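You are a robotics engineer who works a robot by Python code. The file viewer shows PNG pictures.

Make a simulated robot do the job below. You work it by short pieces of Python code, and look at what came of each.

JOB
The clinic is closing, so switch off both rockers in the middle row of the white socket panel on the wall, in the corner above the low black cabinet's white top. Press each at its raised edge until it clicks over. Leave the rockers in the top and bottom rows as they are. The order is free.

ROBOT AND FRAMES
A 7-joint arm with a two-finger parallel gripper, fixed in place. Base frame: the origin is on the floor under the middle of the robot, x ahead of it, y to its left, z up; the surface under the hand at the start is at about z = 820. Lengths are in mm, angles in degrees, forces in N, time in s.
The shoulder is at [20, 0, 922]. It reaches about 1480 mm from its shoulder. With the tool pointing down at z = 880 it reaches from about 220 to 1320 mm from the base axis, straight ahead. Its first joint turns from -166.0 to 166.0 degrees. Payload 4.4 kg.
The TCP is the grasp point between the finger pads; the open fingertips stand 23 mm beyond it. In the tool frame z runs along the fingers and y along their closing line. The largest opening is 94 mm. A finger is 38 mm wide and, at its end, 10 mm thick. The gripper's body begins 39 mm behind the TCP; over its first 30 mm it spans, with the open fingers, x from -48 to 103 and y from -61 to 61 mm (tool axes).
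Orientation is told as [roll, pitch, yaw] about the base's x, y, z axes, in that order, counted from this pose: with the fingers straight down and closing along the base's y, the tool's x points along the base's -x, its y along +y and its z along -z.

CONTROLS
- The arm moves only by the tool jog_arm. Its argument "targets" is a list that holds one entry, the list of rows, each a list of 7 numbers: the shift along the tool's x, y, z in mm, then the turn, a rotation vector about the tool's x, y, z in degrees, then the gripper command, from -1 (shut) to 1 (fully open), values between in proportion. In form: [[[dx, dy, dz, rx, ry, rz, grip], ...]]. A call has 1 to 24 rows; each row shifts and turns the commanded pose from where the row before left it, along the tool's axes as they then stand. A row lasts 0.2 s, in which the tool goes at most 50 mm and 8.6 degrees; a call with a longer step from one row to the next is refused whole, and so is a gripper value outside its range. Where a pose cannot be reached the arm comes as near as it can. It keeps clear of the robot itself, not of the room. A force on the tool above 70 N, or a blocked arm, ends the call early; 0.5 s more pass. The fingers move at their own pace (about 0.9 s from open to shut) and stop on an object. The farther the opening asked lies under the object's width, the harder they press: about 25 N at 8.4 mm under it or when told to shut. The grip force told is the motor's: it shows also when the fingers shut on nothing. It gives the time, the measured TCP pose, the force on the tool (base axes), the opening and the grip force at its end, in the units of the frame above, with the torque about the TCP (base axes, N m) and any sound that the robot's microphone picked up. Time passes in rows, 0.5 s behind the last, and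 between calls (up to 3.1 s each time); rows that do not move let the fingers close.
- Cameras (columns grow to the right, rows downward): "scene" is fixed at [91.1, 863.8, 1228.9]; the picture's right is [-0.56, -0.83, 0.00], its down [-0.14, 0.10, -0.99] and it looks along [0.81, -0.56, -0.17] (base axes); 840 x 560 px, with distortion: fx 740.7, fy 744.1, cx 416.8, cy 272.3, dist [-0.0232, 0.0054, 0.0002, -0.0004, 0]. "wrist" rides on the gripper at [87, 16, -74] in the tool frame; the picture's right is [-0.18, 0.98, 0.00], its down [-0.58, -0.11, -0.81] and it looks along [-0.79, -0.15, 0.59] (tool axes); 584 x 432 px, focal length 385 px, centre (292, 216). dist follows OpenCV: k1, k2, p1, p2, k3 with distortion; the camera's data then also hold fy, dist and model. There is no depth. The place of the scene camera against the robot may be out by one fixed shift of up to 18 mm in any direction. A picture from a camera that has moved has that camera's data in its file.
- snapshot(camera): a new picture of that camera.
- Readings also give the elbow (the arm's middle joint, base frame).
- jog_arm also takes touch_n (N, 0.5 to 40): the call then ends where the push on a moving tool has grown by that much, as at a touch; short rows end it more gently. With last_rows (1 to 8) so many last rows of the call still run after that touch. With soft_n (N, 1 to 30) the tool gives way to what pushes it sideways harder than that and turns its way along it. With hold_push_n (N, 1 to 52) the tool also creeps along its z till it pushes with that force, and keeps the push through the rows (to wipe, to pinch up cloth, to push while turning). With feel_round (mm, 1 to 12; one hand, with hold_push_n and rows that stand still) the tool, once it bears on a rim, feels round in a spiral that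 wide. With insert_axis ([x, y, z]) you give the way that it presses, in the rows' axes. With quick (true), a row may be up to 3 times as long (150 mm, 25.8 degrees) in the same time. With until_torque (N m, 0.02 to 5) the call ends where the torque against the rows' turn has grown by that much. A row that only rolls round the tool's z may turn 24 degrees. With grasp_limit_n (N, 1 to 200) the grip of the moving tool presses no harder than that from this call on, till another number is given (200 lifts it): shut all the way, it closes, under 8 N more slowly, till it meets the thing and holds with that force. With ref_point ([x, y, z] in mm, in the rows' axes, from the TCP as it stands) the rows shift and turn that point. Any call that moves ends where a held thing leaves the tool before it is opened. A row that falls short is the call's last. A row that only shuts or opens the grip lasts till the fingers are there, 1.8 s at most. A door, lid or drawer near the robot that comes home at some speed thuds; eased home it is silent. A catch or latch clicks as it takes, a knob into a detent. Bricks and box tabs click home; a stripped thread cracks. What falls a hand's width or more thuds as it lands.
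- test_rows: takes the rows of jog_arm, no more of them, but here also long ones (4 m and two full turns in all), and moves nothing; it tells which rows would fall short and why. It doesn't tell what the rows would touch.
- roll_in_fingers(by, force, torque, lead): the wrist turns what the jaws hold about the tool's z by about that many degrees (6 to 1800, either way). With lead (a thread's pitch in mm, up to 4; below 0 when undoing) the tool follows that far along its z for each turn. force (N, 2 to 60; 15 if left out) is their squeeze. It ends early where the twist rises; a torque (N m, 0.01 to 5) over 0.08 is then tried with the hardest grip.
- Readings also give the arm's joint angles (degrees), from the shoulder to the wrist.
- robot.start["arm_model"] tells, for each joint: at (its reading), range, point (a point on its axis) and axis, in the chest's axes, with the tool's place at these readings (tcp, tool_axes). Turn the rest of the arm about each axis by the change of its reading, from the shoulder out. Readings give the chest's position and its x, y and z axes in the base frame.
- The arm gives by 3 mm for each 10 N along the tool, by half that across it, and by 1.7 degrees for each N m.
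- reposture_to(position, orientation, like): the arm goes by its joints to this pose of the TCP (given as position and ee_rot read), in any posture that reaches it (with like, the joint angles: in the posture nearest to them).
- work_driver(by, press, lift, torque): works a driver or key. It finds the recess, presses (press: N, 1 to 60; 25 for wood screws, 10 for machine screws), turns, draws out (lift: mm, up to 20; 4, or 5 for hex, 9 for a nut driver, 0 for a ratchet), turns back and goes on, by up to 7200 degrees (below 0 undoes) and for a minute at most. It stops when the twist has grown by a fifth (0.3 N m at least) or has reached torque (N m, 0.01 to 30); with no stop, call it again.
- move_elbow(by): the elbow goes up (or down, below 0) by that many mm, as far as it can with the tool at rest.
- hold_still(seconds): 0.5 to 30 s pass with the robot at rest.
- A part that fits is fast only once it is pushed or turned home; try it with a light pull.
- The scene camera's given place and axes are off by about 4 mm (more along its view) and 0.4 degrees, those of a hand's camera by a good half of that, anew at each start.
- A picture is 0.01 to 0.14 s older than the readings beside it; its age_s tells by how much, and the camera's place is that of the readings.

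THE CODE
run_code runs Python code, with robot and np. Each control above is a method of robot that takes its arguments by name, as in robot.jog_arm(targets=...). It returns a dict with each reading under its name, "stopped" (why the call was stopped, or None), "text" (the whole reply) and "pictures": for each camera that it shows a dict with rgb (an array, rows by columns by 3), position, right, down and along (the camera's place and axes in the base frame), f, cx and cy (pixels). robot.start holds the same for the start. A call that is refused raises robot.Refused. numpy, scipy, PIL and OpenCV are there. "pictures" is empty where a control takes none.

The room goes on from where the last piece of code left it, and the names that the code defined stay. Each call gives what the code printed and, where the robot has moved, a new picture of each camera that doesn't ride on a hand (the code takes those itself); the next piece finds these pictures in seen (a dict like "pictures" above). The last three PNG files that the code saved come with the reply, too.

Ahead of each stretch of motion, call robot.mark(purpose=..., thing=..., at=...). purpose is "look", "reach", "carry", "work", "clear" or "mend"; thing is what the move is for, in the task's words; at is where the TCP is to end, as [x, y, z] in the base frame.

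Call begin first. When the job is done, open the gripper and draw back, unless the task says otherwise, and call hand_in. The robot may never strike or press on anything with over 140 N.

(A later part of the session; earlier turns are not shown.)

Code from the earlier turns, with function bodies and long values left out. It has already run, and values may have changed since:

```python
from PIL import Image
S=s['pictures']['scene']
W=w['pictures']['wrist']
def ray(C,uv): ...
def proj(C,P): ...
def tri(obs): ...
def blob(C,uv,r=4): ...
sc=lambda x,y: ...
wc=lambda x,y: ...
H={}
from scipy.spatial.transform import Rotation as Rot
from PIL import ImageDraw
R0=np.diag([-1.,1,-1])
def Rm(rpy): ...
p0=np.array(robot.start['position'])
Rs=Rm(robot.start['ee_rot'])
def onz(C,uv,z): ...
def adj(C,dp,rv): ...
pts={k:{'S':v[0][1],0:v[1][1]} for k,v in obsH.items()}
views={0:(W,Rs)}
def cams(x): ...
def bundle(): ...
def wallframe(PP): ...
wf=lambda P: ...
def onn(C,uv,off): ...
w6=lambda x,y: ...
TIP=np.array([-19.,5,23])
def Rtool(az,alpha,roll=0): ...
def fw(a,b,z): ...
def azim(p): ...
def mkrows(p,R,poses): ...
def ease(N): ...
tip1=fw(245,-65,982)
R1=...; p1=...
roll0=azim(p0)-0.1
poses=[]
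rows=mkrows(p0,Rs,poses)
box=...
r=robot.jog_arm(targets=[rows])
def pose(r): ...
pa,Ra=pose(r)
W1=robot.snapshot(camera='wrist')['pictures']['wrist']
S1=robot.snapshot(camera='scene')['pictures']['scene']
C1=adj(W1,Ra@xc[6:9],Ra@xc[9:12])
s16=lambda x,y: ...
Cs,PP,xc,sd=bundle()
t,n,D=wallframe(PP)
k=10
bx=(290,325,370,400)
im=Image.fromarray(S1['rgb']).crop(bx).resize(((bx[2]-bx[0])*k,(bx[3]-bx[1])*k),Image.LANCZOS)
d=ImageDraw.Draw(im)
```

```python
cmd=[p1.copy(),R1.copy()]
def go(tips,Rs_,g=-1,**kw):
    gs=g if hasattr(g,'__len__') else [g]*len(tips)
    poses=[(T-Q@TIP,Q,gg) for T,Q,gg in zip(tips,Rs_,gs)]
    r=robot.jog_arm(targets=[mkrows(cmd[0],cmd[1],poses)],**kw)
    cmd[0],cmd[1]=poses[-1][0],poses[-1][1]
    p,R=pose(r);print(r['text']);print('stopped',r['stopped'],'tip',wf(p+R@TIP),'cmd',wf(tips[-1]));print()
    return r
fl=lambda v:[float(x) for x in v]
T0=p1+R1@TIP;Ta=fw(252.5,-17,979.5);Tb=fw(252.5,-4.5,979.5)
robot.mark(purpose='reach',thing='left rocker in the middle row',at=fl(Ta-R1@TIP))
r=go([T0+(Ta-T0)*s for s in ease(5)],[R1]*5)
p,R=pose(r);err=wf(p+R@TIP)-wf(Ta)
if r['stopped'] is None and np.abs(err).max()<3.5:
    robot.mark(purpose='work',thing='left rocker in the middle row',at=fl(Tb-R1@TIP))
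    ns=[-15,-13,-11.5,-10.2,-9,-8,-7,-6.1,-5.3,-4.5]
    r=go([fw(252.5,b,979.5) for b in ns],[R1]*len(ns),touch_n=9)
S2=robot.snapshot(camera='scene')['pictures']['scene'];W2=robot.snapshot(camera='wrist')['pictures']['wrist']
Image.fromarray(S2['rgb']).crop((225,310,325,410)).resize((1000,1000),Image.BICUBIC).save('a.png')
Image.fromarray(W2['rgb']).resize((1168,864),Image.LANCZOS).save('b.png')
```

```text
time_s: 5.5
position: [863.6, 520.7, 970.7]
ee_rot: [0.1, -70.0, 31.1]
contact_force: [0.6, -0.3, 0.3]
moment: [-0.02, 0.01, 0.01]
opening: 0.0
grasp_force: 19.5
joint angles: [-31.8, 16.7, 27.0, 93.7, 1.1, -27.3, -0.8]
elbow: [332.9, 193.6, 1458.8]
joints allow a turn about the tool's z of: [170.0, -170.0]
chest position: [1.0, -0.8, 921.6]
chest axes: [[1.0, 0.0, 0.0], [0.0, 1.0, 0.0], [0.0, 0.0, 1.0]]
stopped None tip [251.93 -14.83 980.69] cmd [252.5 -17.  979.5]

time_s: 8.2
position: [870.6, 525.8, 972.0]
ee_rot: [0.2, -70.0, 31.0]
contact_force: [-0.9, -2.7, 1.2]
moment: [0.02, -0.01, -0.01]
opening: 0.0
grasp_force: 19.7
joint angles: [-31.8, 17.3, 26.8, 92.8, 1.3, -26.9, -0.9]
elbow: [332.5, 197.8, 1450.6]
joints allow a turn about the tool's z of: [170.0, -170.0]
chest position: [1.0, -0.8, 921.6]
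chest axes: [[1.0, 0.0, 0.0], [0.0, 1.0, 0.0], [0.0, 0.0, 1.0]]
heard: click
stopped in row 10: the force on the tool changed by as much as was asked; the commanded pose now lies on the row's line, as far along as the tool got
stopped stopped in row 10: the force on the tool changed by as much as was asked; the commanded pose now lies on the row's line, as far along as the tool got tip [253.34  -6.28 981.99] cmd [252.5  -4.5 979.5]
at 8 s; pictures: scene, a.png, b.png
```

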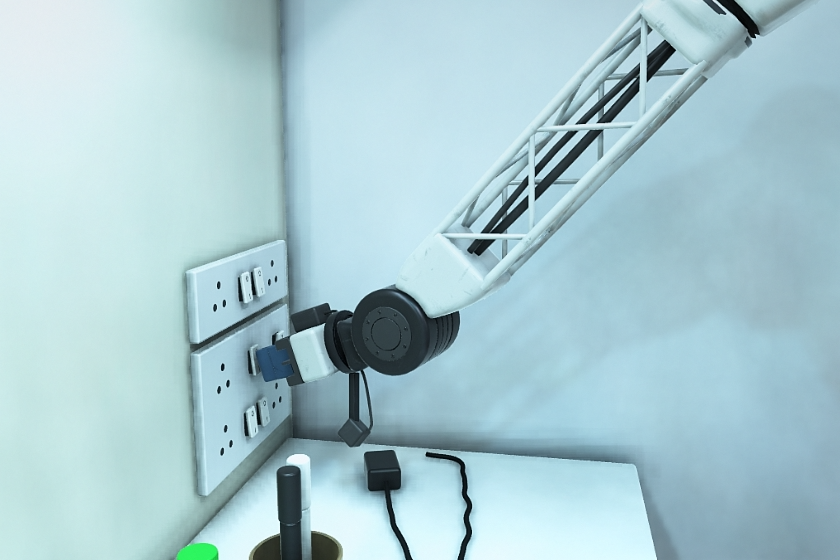

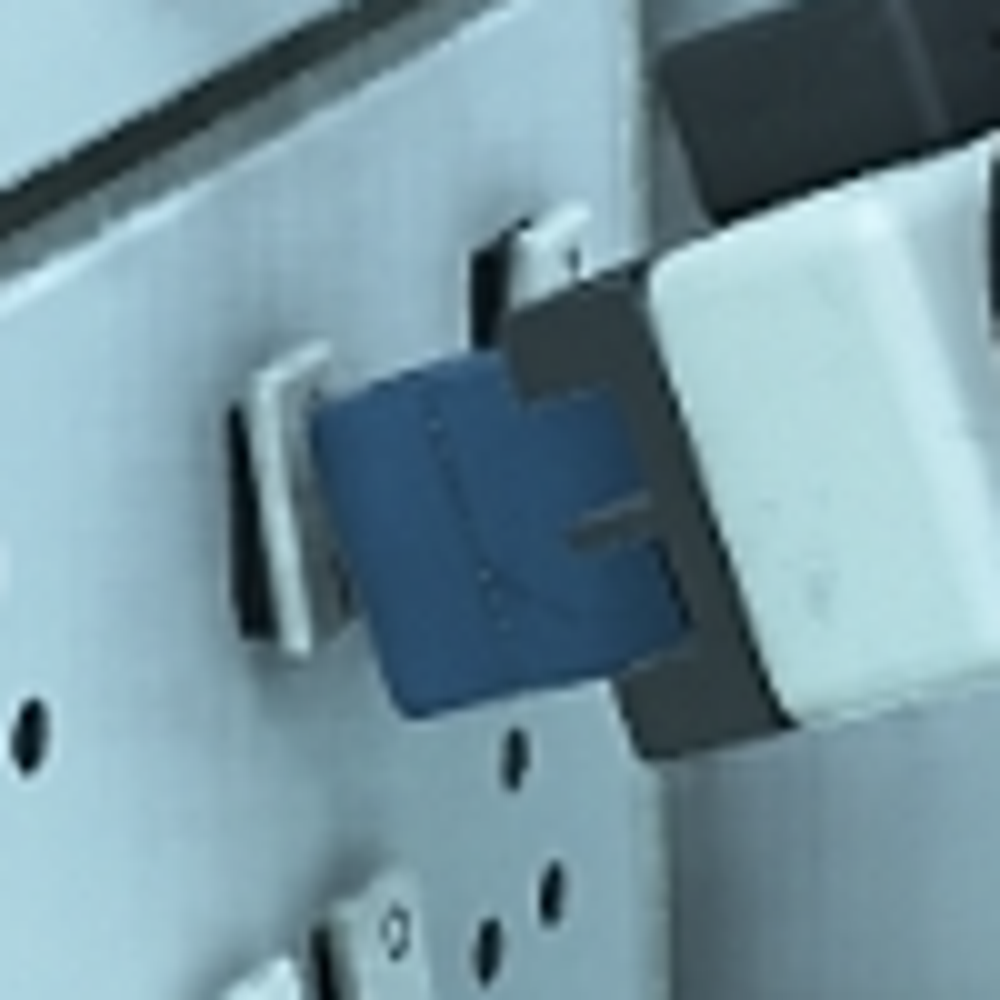

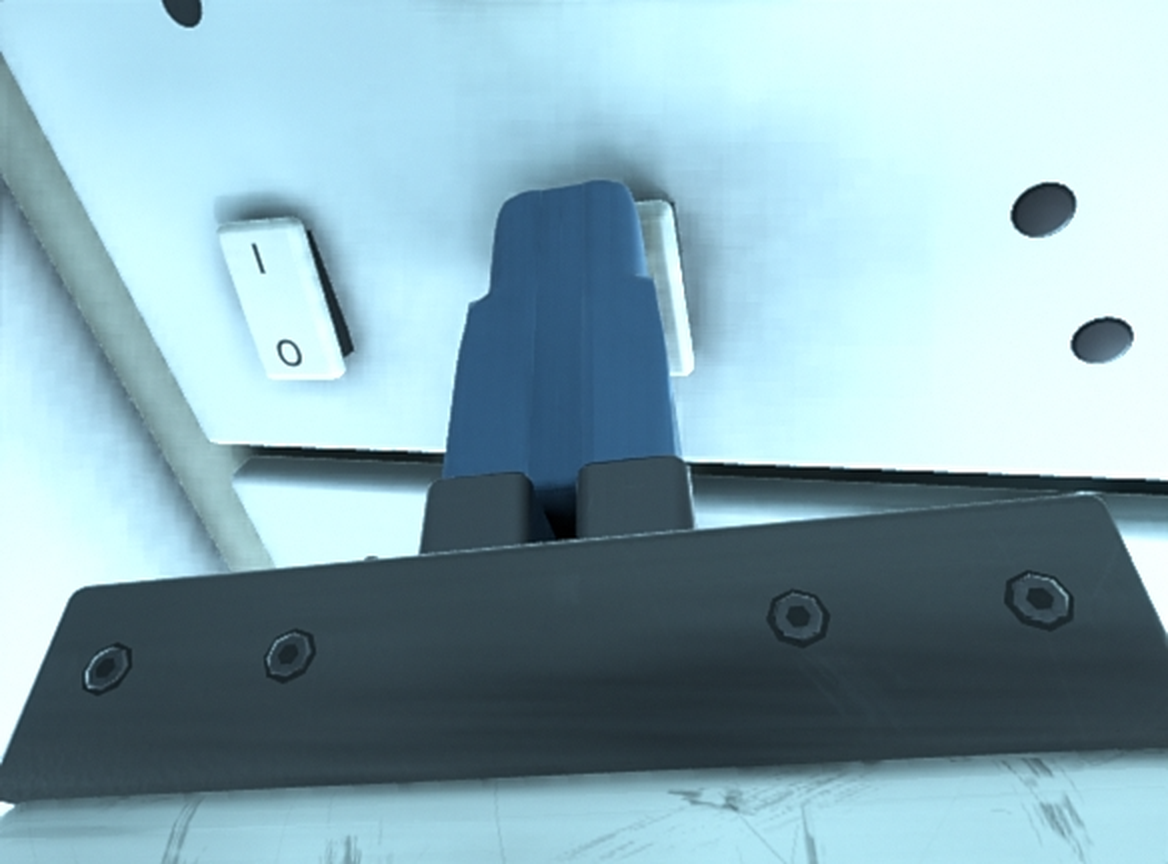

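```python
cmd[0]=fw(252.5,-6.7,979.5)-R1@TIP
az1=azim(p1);az2=21.0
R2=Rtool(az2,20)
B=np.array([[252.5,-6.7],[250,-42],[326.5,-45],[326.5,-18]])
tips=[];Rr=[]
for s in ease(9):
    a,b=(1-s)**3*B[0]+3*s*(1-s)**2*B[1]+3*s*s*(1-s)*B[2]+s**3*B[3]
    tips.append(fw(a,b,979.5));Rr.append(Rtool(az1+(az2-az1)*s,20))
body=np.array([[x,y,z] for x in(-48,103) for y in(-61,61) for z in(-39,-69)])
for T,Q in zip(tips,Rr):
    X=np.array([wf(T+Q@(b-TIP)) for b in body]);print(wf(T),X.max(0))
tr=robot.test_rows(targets=[mkrows(cmd[0],cmd[1],[(T-Q@TIP,Q,-1) for T,Q in zip(tips,Rr)])])['text'];print(tr)
if 'every row is in reach' in tr:
    robot.mark(purpose='reach',thing='right rocker in the middle row',at=fl(tips[-1]-R2@TIP))
    r=go(tips,Rr)
S3=robot.snapshot(camera='scene')['pictures']['scene'];W3=robot.snapshot(camera='wrist')['pictures']['wrist']
Image.fromarray(S3['rgb']).crop((225,300,335,410)).resize((990,990),Image.BICUBIC).save('a.png')
Image.fromarray(W3['rgb']).resize((1168,864),Image.LANCZOS).save('b.png')
```

```text
[252.52 -10.22 979.5 ] [ 304.2   -42.88 1038.22]
[255.02 -18.53 979.5 ] [ 305.66  -50.1  1038.22]
[263.78 -27.68 979.5 ] [ 312.88  -57.67 1038.22]
[279.31 -34.18 979.5 ] [ 326.56  -62.26 1038.22]
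[297.87 -35.96 979.5 ] [ 343.13  -62.01 1038.22]
[313.78 -32.91 979.5 ] [ 357.12  -57.01 1038.22]
[323.16 -26.78 979.5 ] [ 364.84  -49.22 1038.22]
[326.24 -20.67 979.5 ] [ 366.76  -41.95 1038.22]
[326.5 -18.  979.5] [ 366.59  -38.85 1038.22]
every row is in reach
time_s: 10.4
position: [911.7, 471.7, 971.1]
ee_rot: [0.5, -70.1, 20.5]
contact_force: [-0.1, -0.1, -0.4]
moment: [0.05, 0.02, -0.03]
opening: 0.0
grasp_force: 19.5
joint angles: [-29.1, 18.3, 26.1, 92.0, 16.7, -27.3, -12.0]
elbow: [349.3, 181.9, 1451.0]
joints allow a turn about the tool's z of: [190.0, -160.0]
chest position: [1.0, -0.8, 921.6]
chest axes: [[1.0, 0.0, 0.0], [0.0, 1.0, 0.0], [0.0, 0.0, 1.0]]
stopped None tip [325.62 -16.83 981.15] cmd [326.5 -18.  979.5]
at 10 s; pictures: scene, a.png, b.png
```

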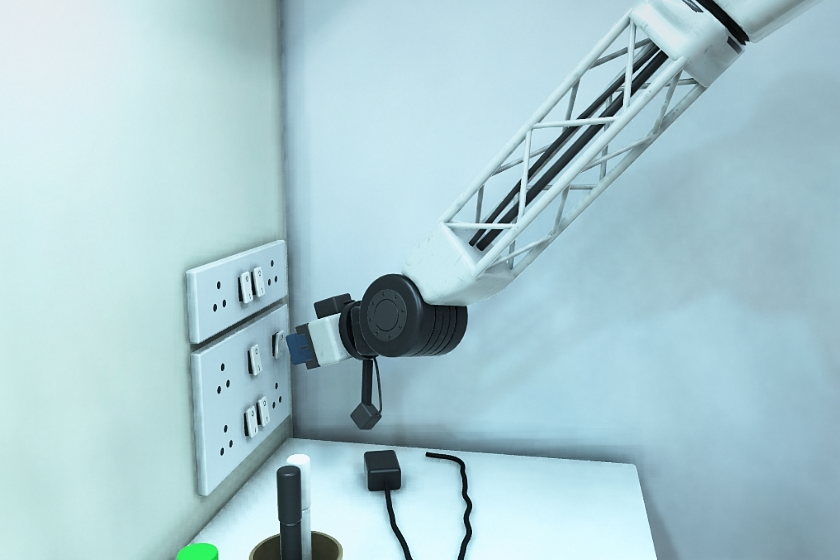

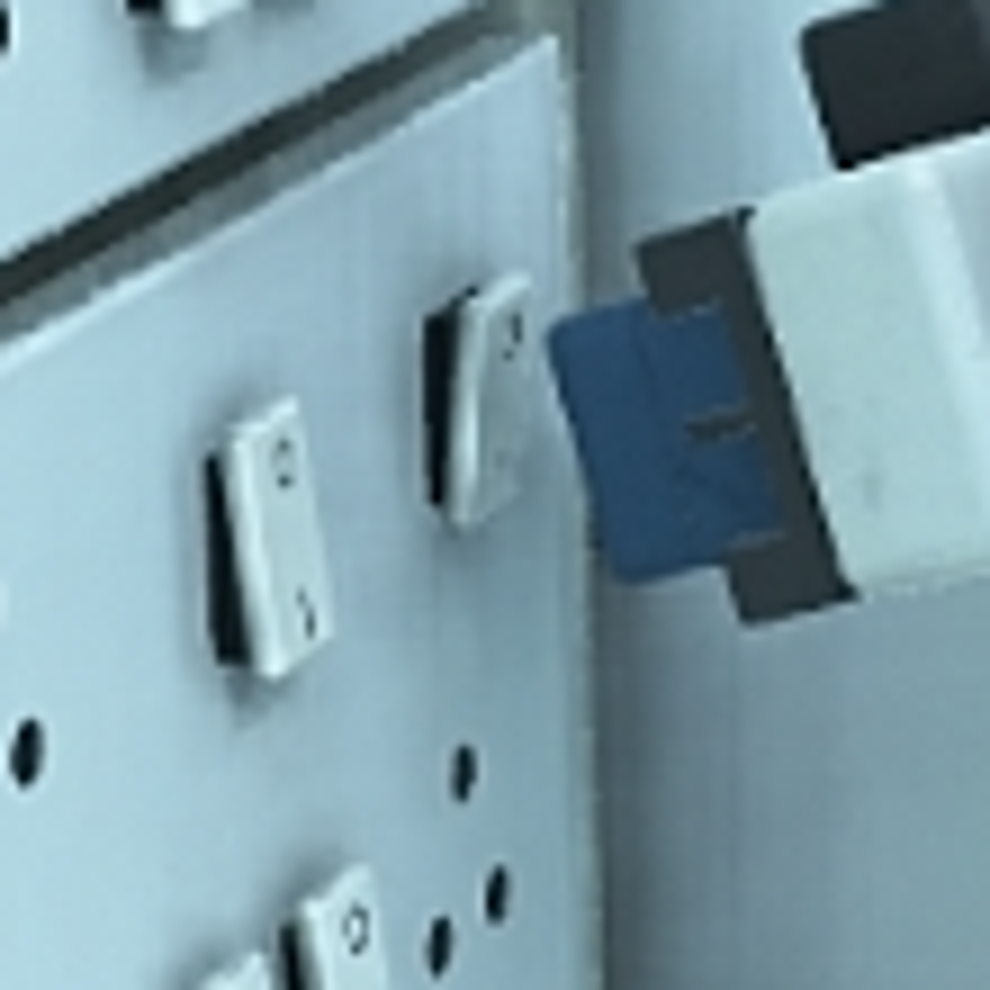

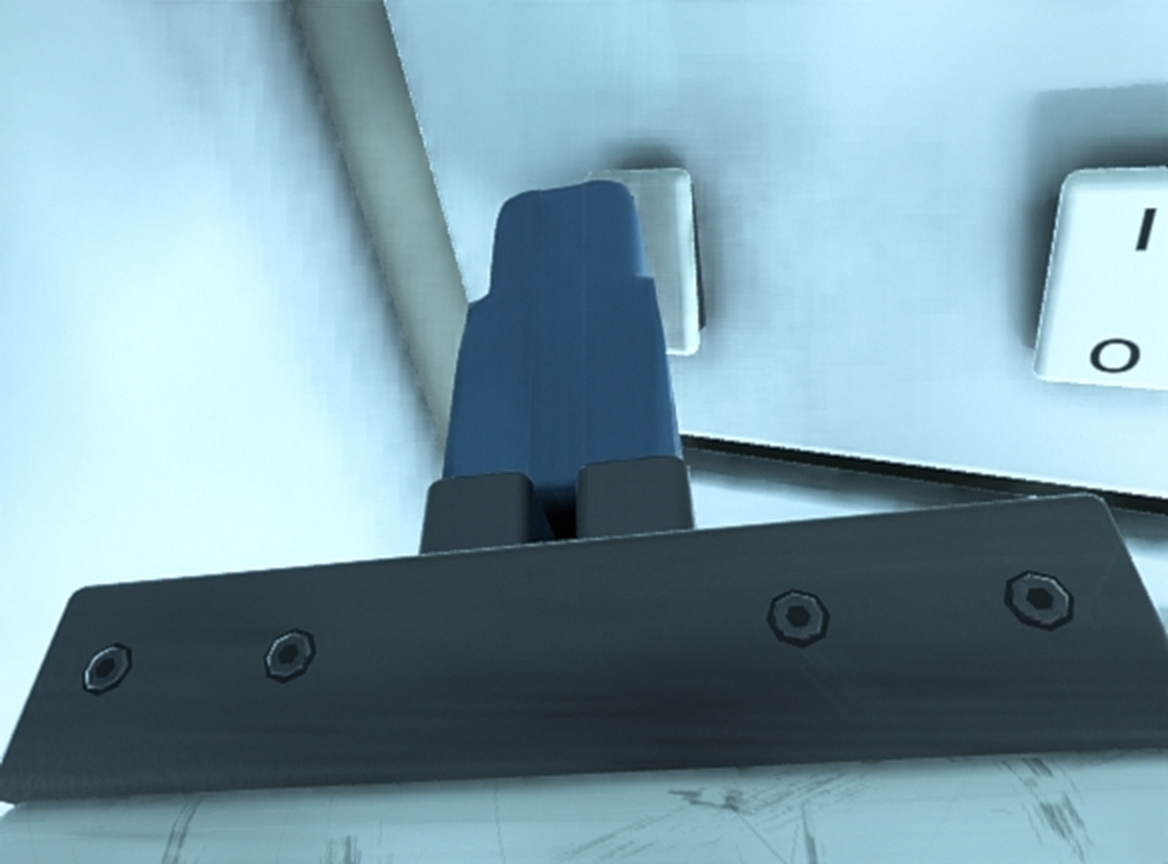

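```python
ns=[-16,-14,-12.3,-11,-9.8,-8.7,-7.7,-6.8,-5.9,-5]
robot.mark(purpose='work',thing='right rocker in the middle row',at=fl(fw(326.5,-6.5,979.5)-R2@TIP))
r=go([fw(326.5,b,979.5) for b in ns],[R2]*len(ns),touch_n=9)
S4=robot.snapshot(camera='scene')['pictures']['scene']
Image.fromarray(S4['rgb']).crop((225,300,335,410)).resize((990,990),Image.BICUBIC).save('a.png')
```

```text
time_s: 12.5
position: [919.5, 477.7, 970.2]
ee_rot: [0.5, -70.1, 20.5]
contact_force: [-5.9, -2.6, 1.1]
moment: [0.0, -0.11, 0.03]
opening: 0.0
grasp_force: 19.6
joint angles: [-29.3, 19.2, 25.8, 91.0, 17.1, -26.9, -12.4]
elbow: [355.9, 188.8, 1447.3]
joints allow a turn about the tool's z of: [190.0, -160.0]
chest position: [1.0, -0.8, 921.6]
chest axes: [[1.0, 0.0, 0.0], [0.0, 1.0, 0.0], [0.0, 0.0, 1.0]]
heard: click
stopped None tip [326.96  -7.08 980.25] cmd [326.5  -5.  979.5]
at 13 s; pictures: scene, a.png
```

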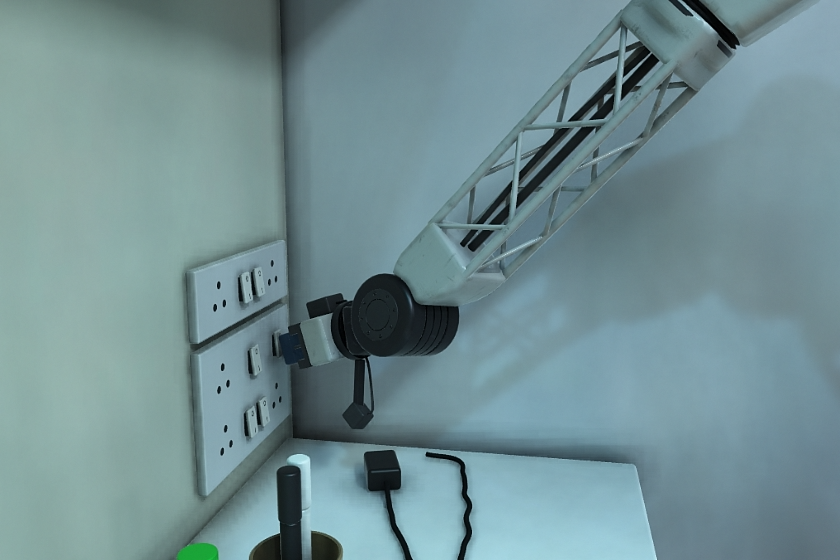

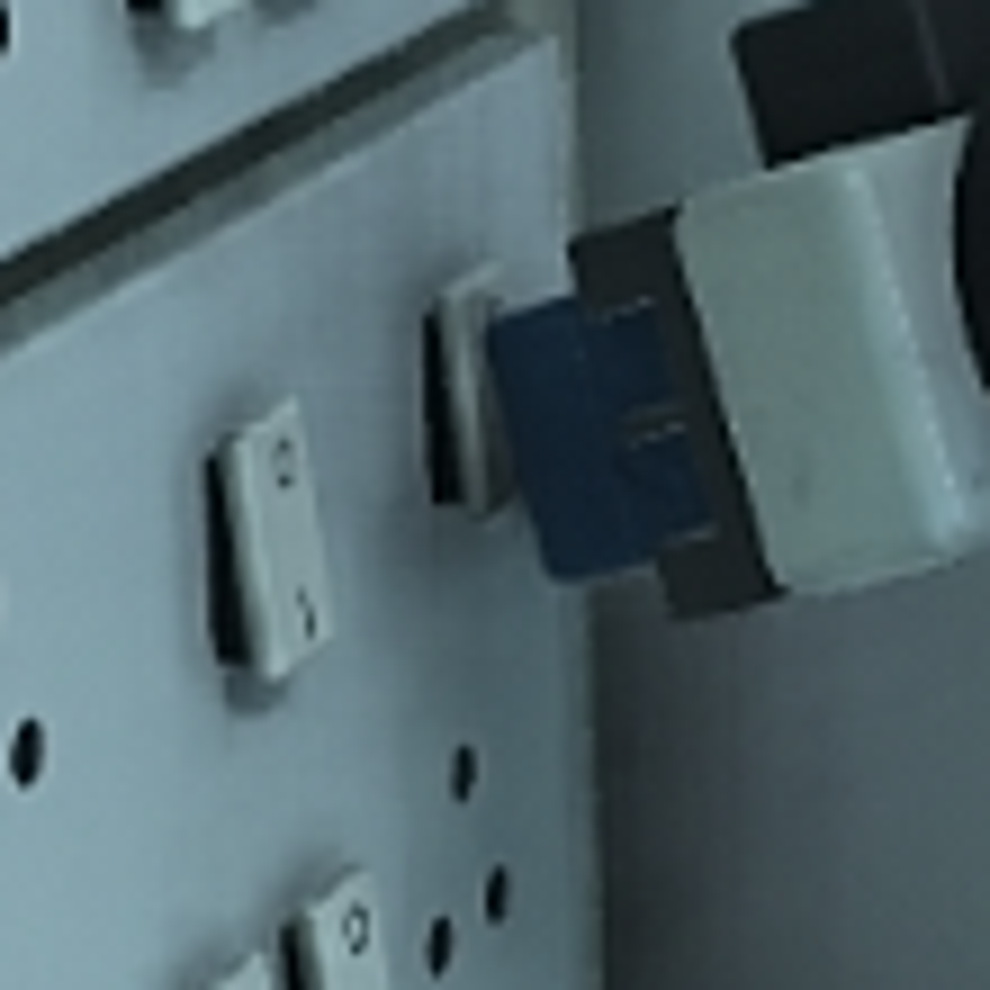

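```python
Tc=fw(326.5,-5,979.5);Te=Tc-170*R2[:,2]
ss=ease(10)
robot.mark(purpose='clear',thing='socket panel',at=fl(Te-R2@TIP))
r=go([Tc+(Te-Tc)*s for s in ss],[R2]*10,g=[-1,-1,-1,-1,-0.4,0.2,0.8,1,1,1])
S5=robot.snapshot(camera='scene')['pictures']['scene']
im=Image.new('RGB',(1000,1000))
im.paste(Image.fromarray(S['rgb']).crop((205,250,305,450)).resize((500,1000),Image.LANCZOS),(0,0))
im.paste(Image.fromarray(np.clip(S5['rgb']*1.5,0,255).astype('uint8')).crop((205,250,305,450)).resize((500,1000),Image.LANCZOS),(500,0))
im.save('a.png')
```

```text
time_s: 15.0
position: [770.5, 422.5, 1029.3]
ee_rot: [-0.4, -69.9, 21.3]
contact_force: [0.1, -0.6, 0.9]
moment: [0.0, -0.03, 0.0]
opening: 93.9
grasp_force: 0.1
joint angles: [-31.3, 4.1, 27.8, 106.2, 20.1, -29.2, -14.3]
elbow: [229.5, 128.3, 1522.3]
joints allow a turn about the tool's z of: [190.0, -160.0]
chest position: [1.0, -0.8, 921.6]
chest axes: [[1.0, 0.0, 0.0], [0.0, 1.0, 0.0], [0.0, 0.0, 1.0]]
stopped None tip [ 259.53 -150.92 1039.23] cmd [ 260.42 -150.44 1037.64]
at 15 s; pictures: scene, a.png
```

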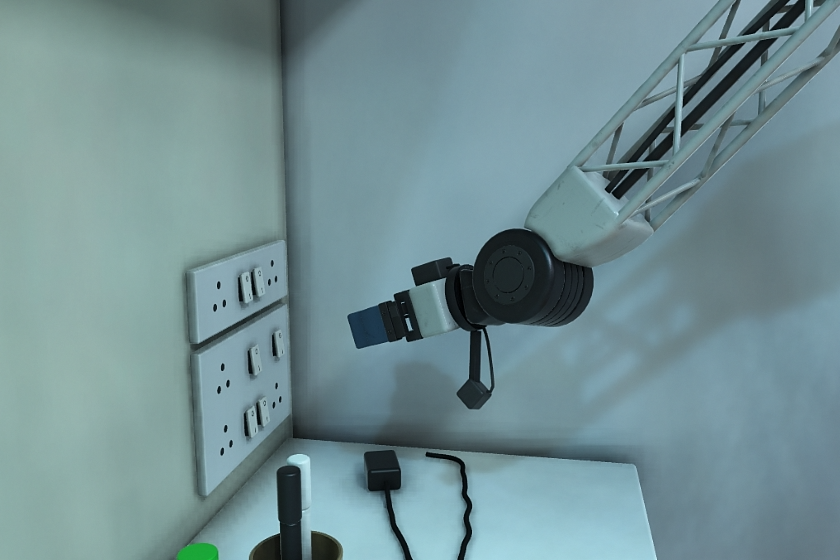

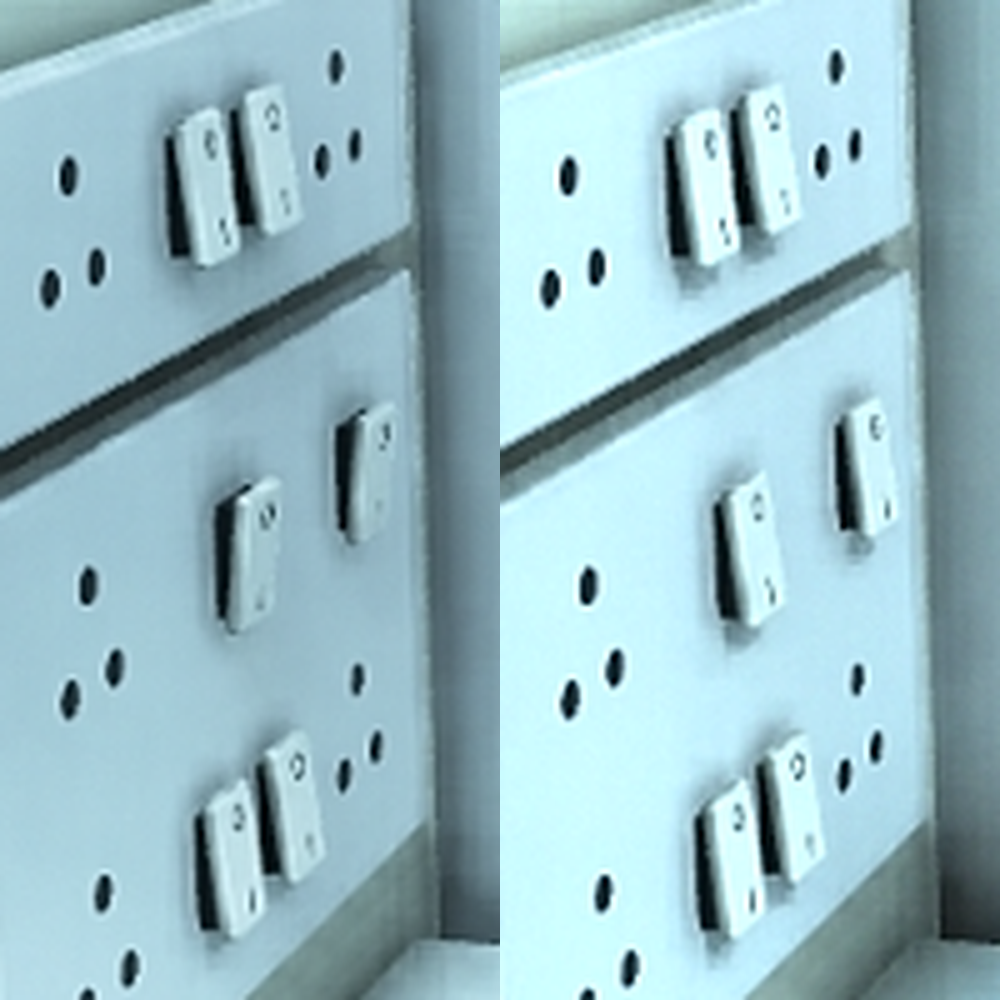

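Request:
hand_in()

```text
Handed in.
```

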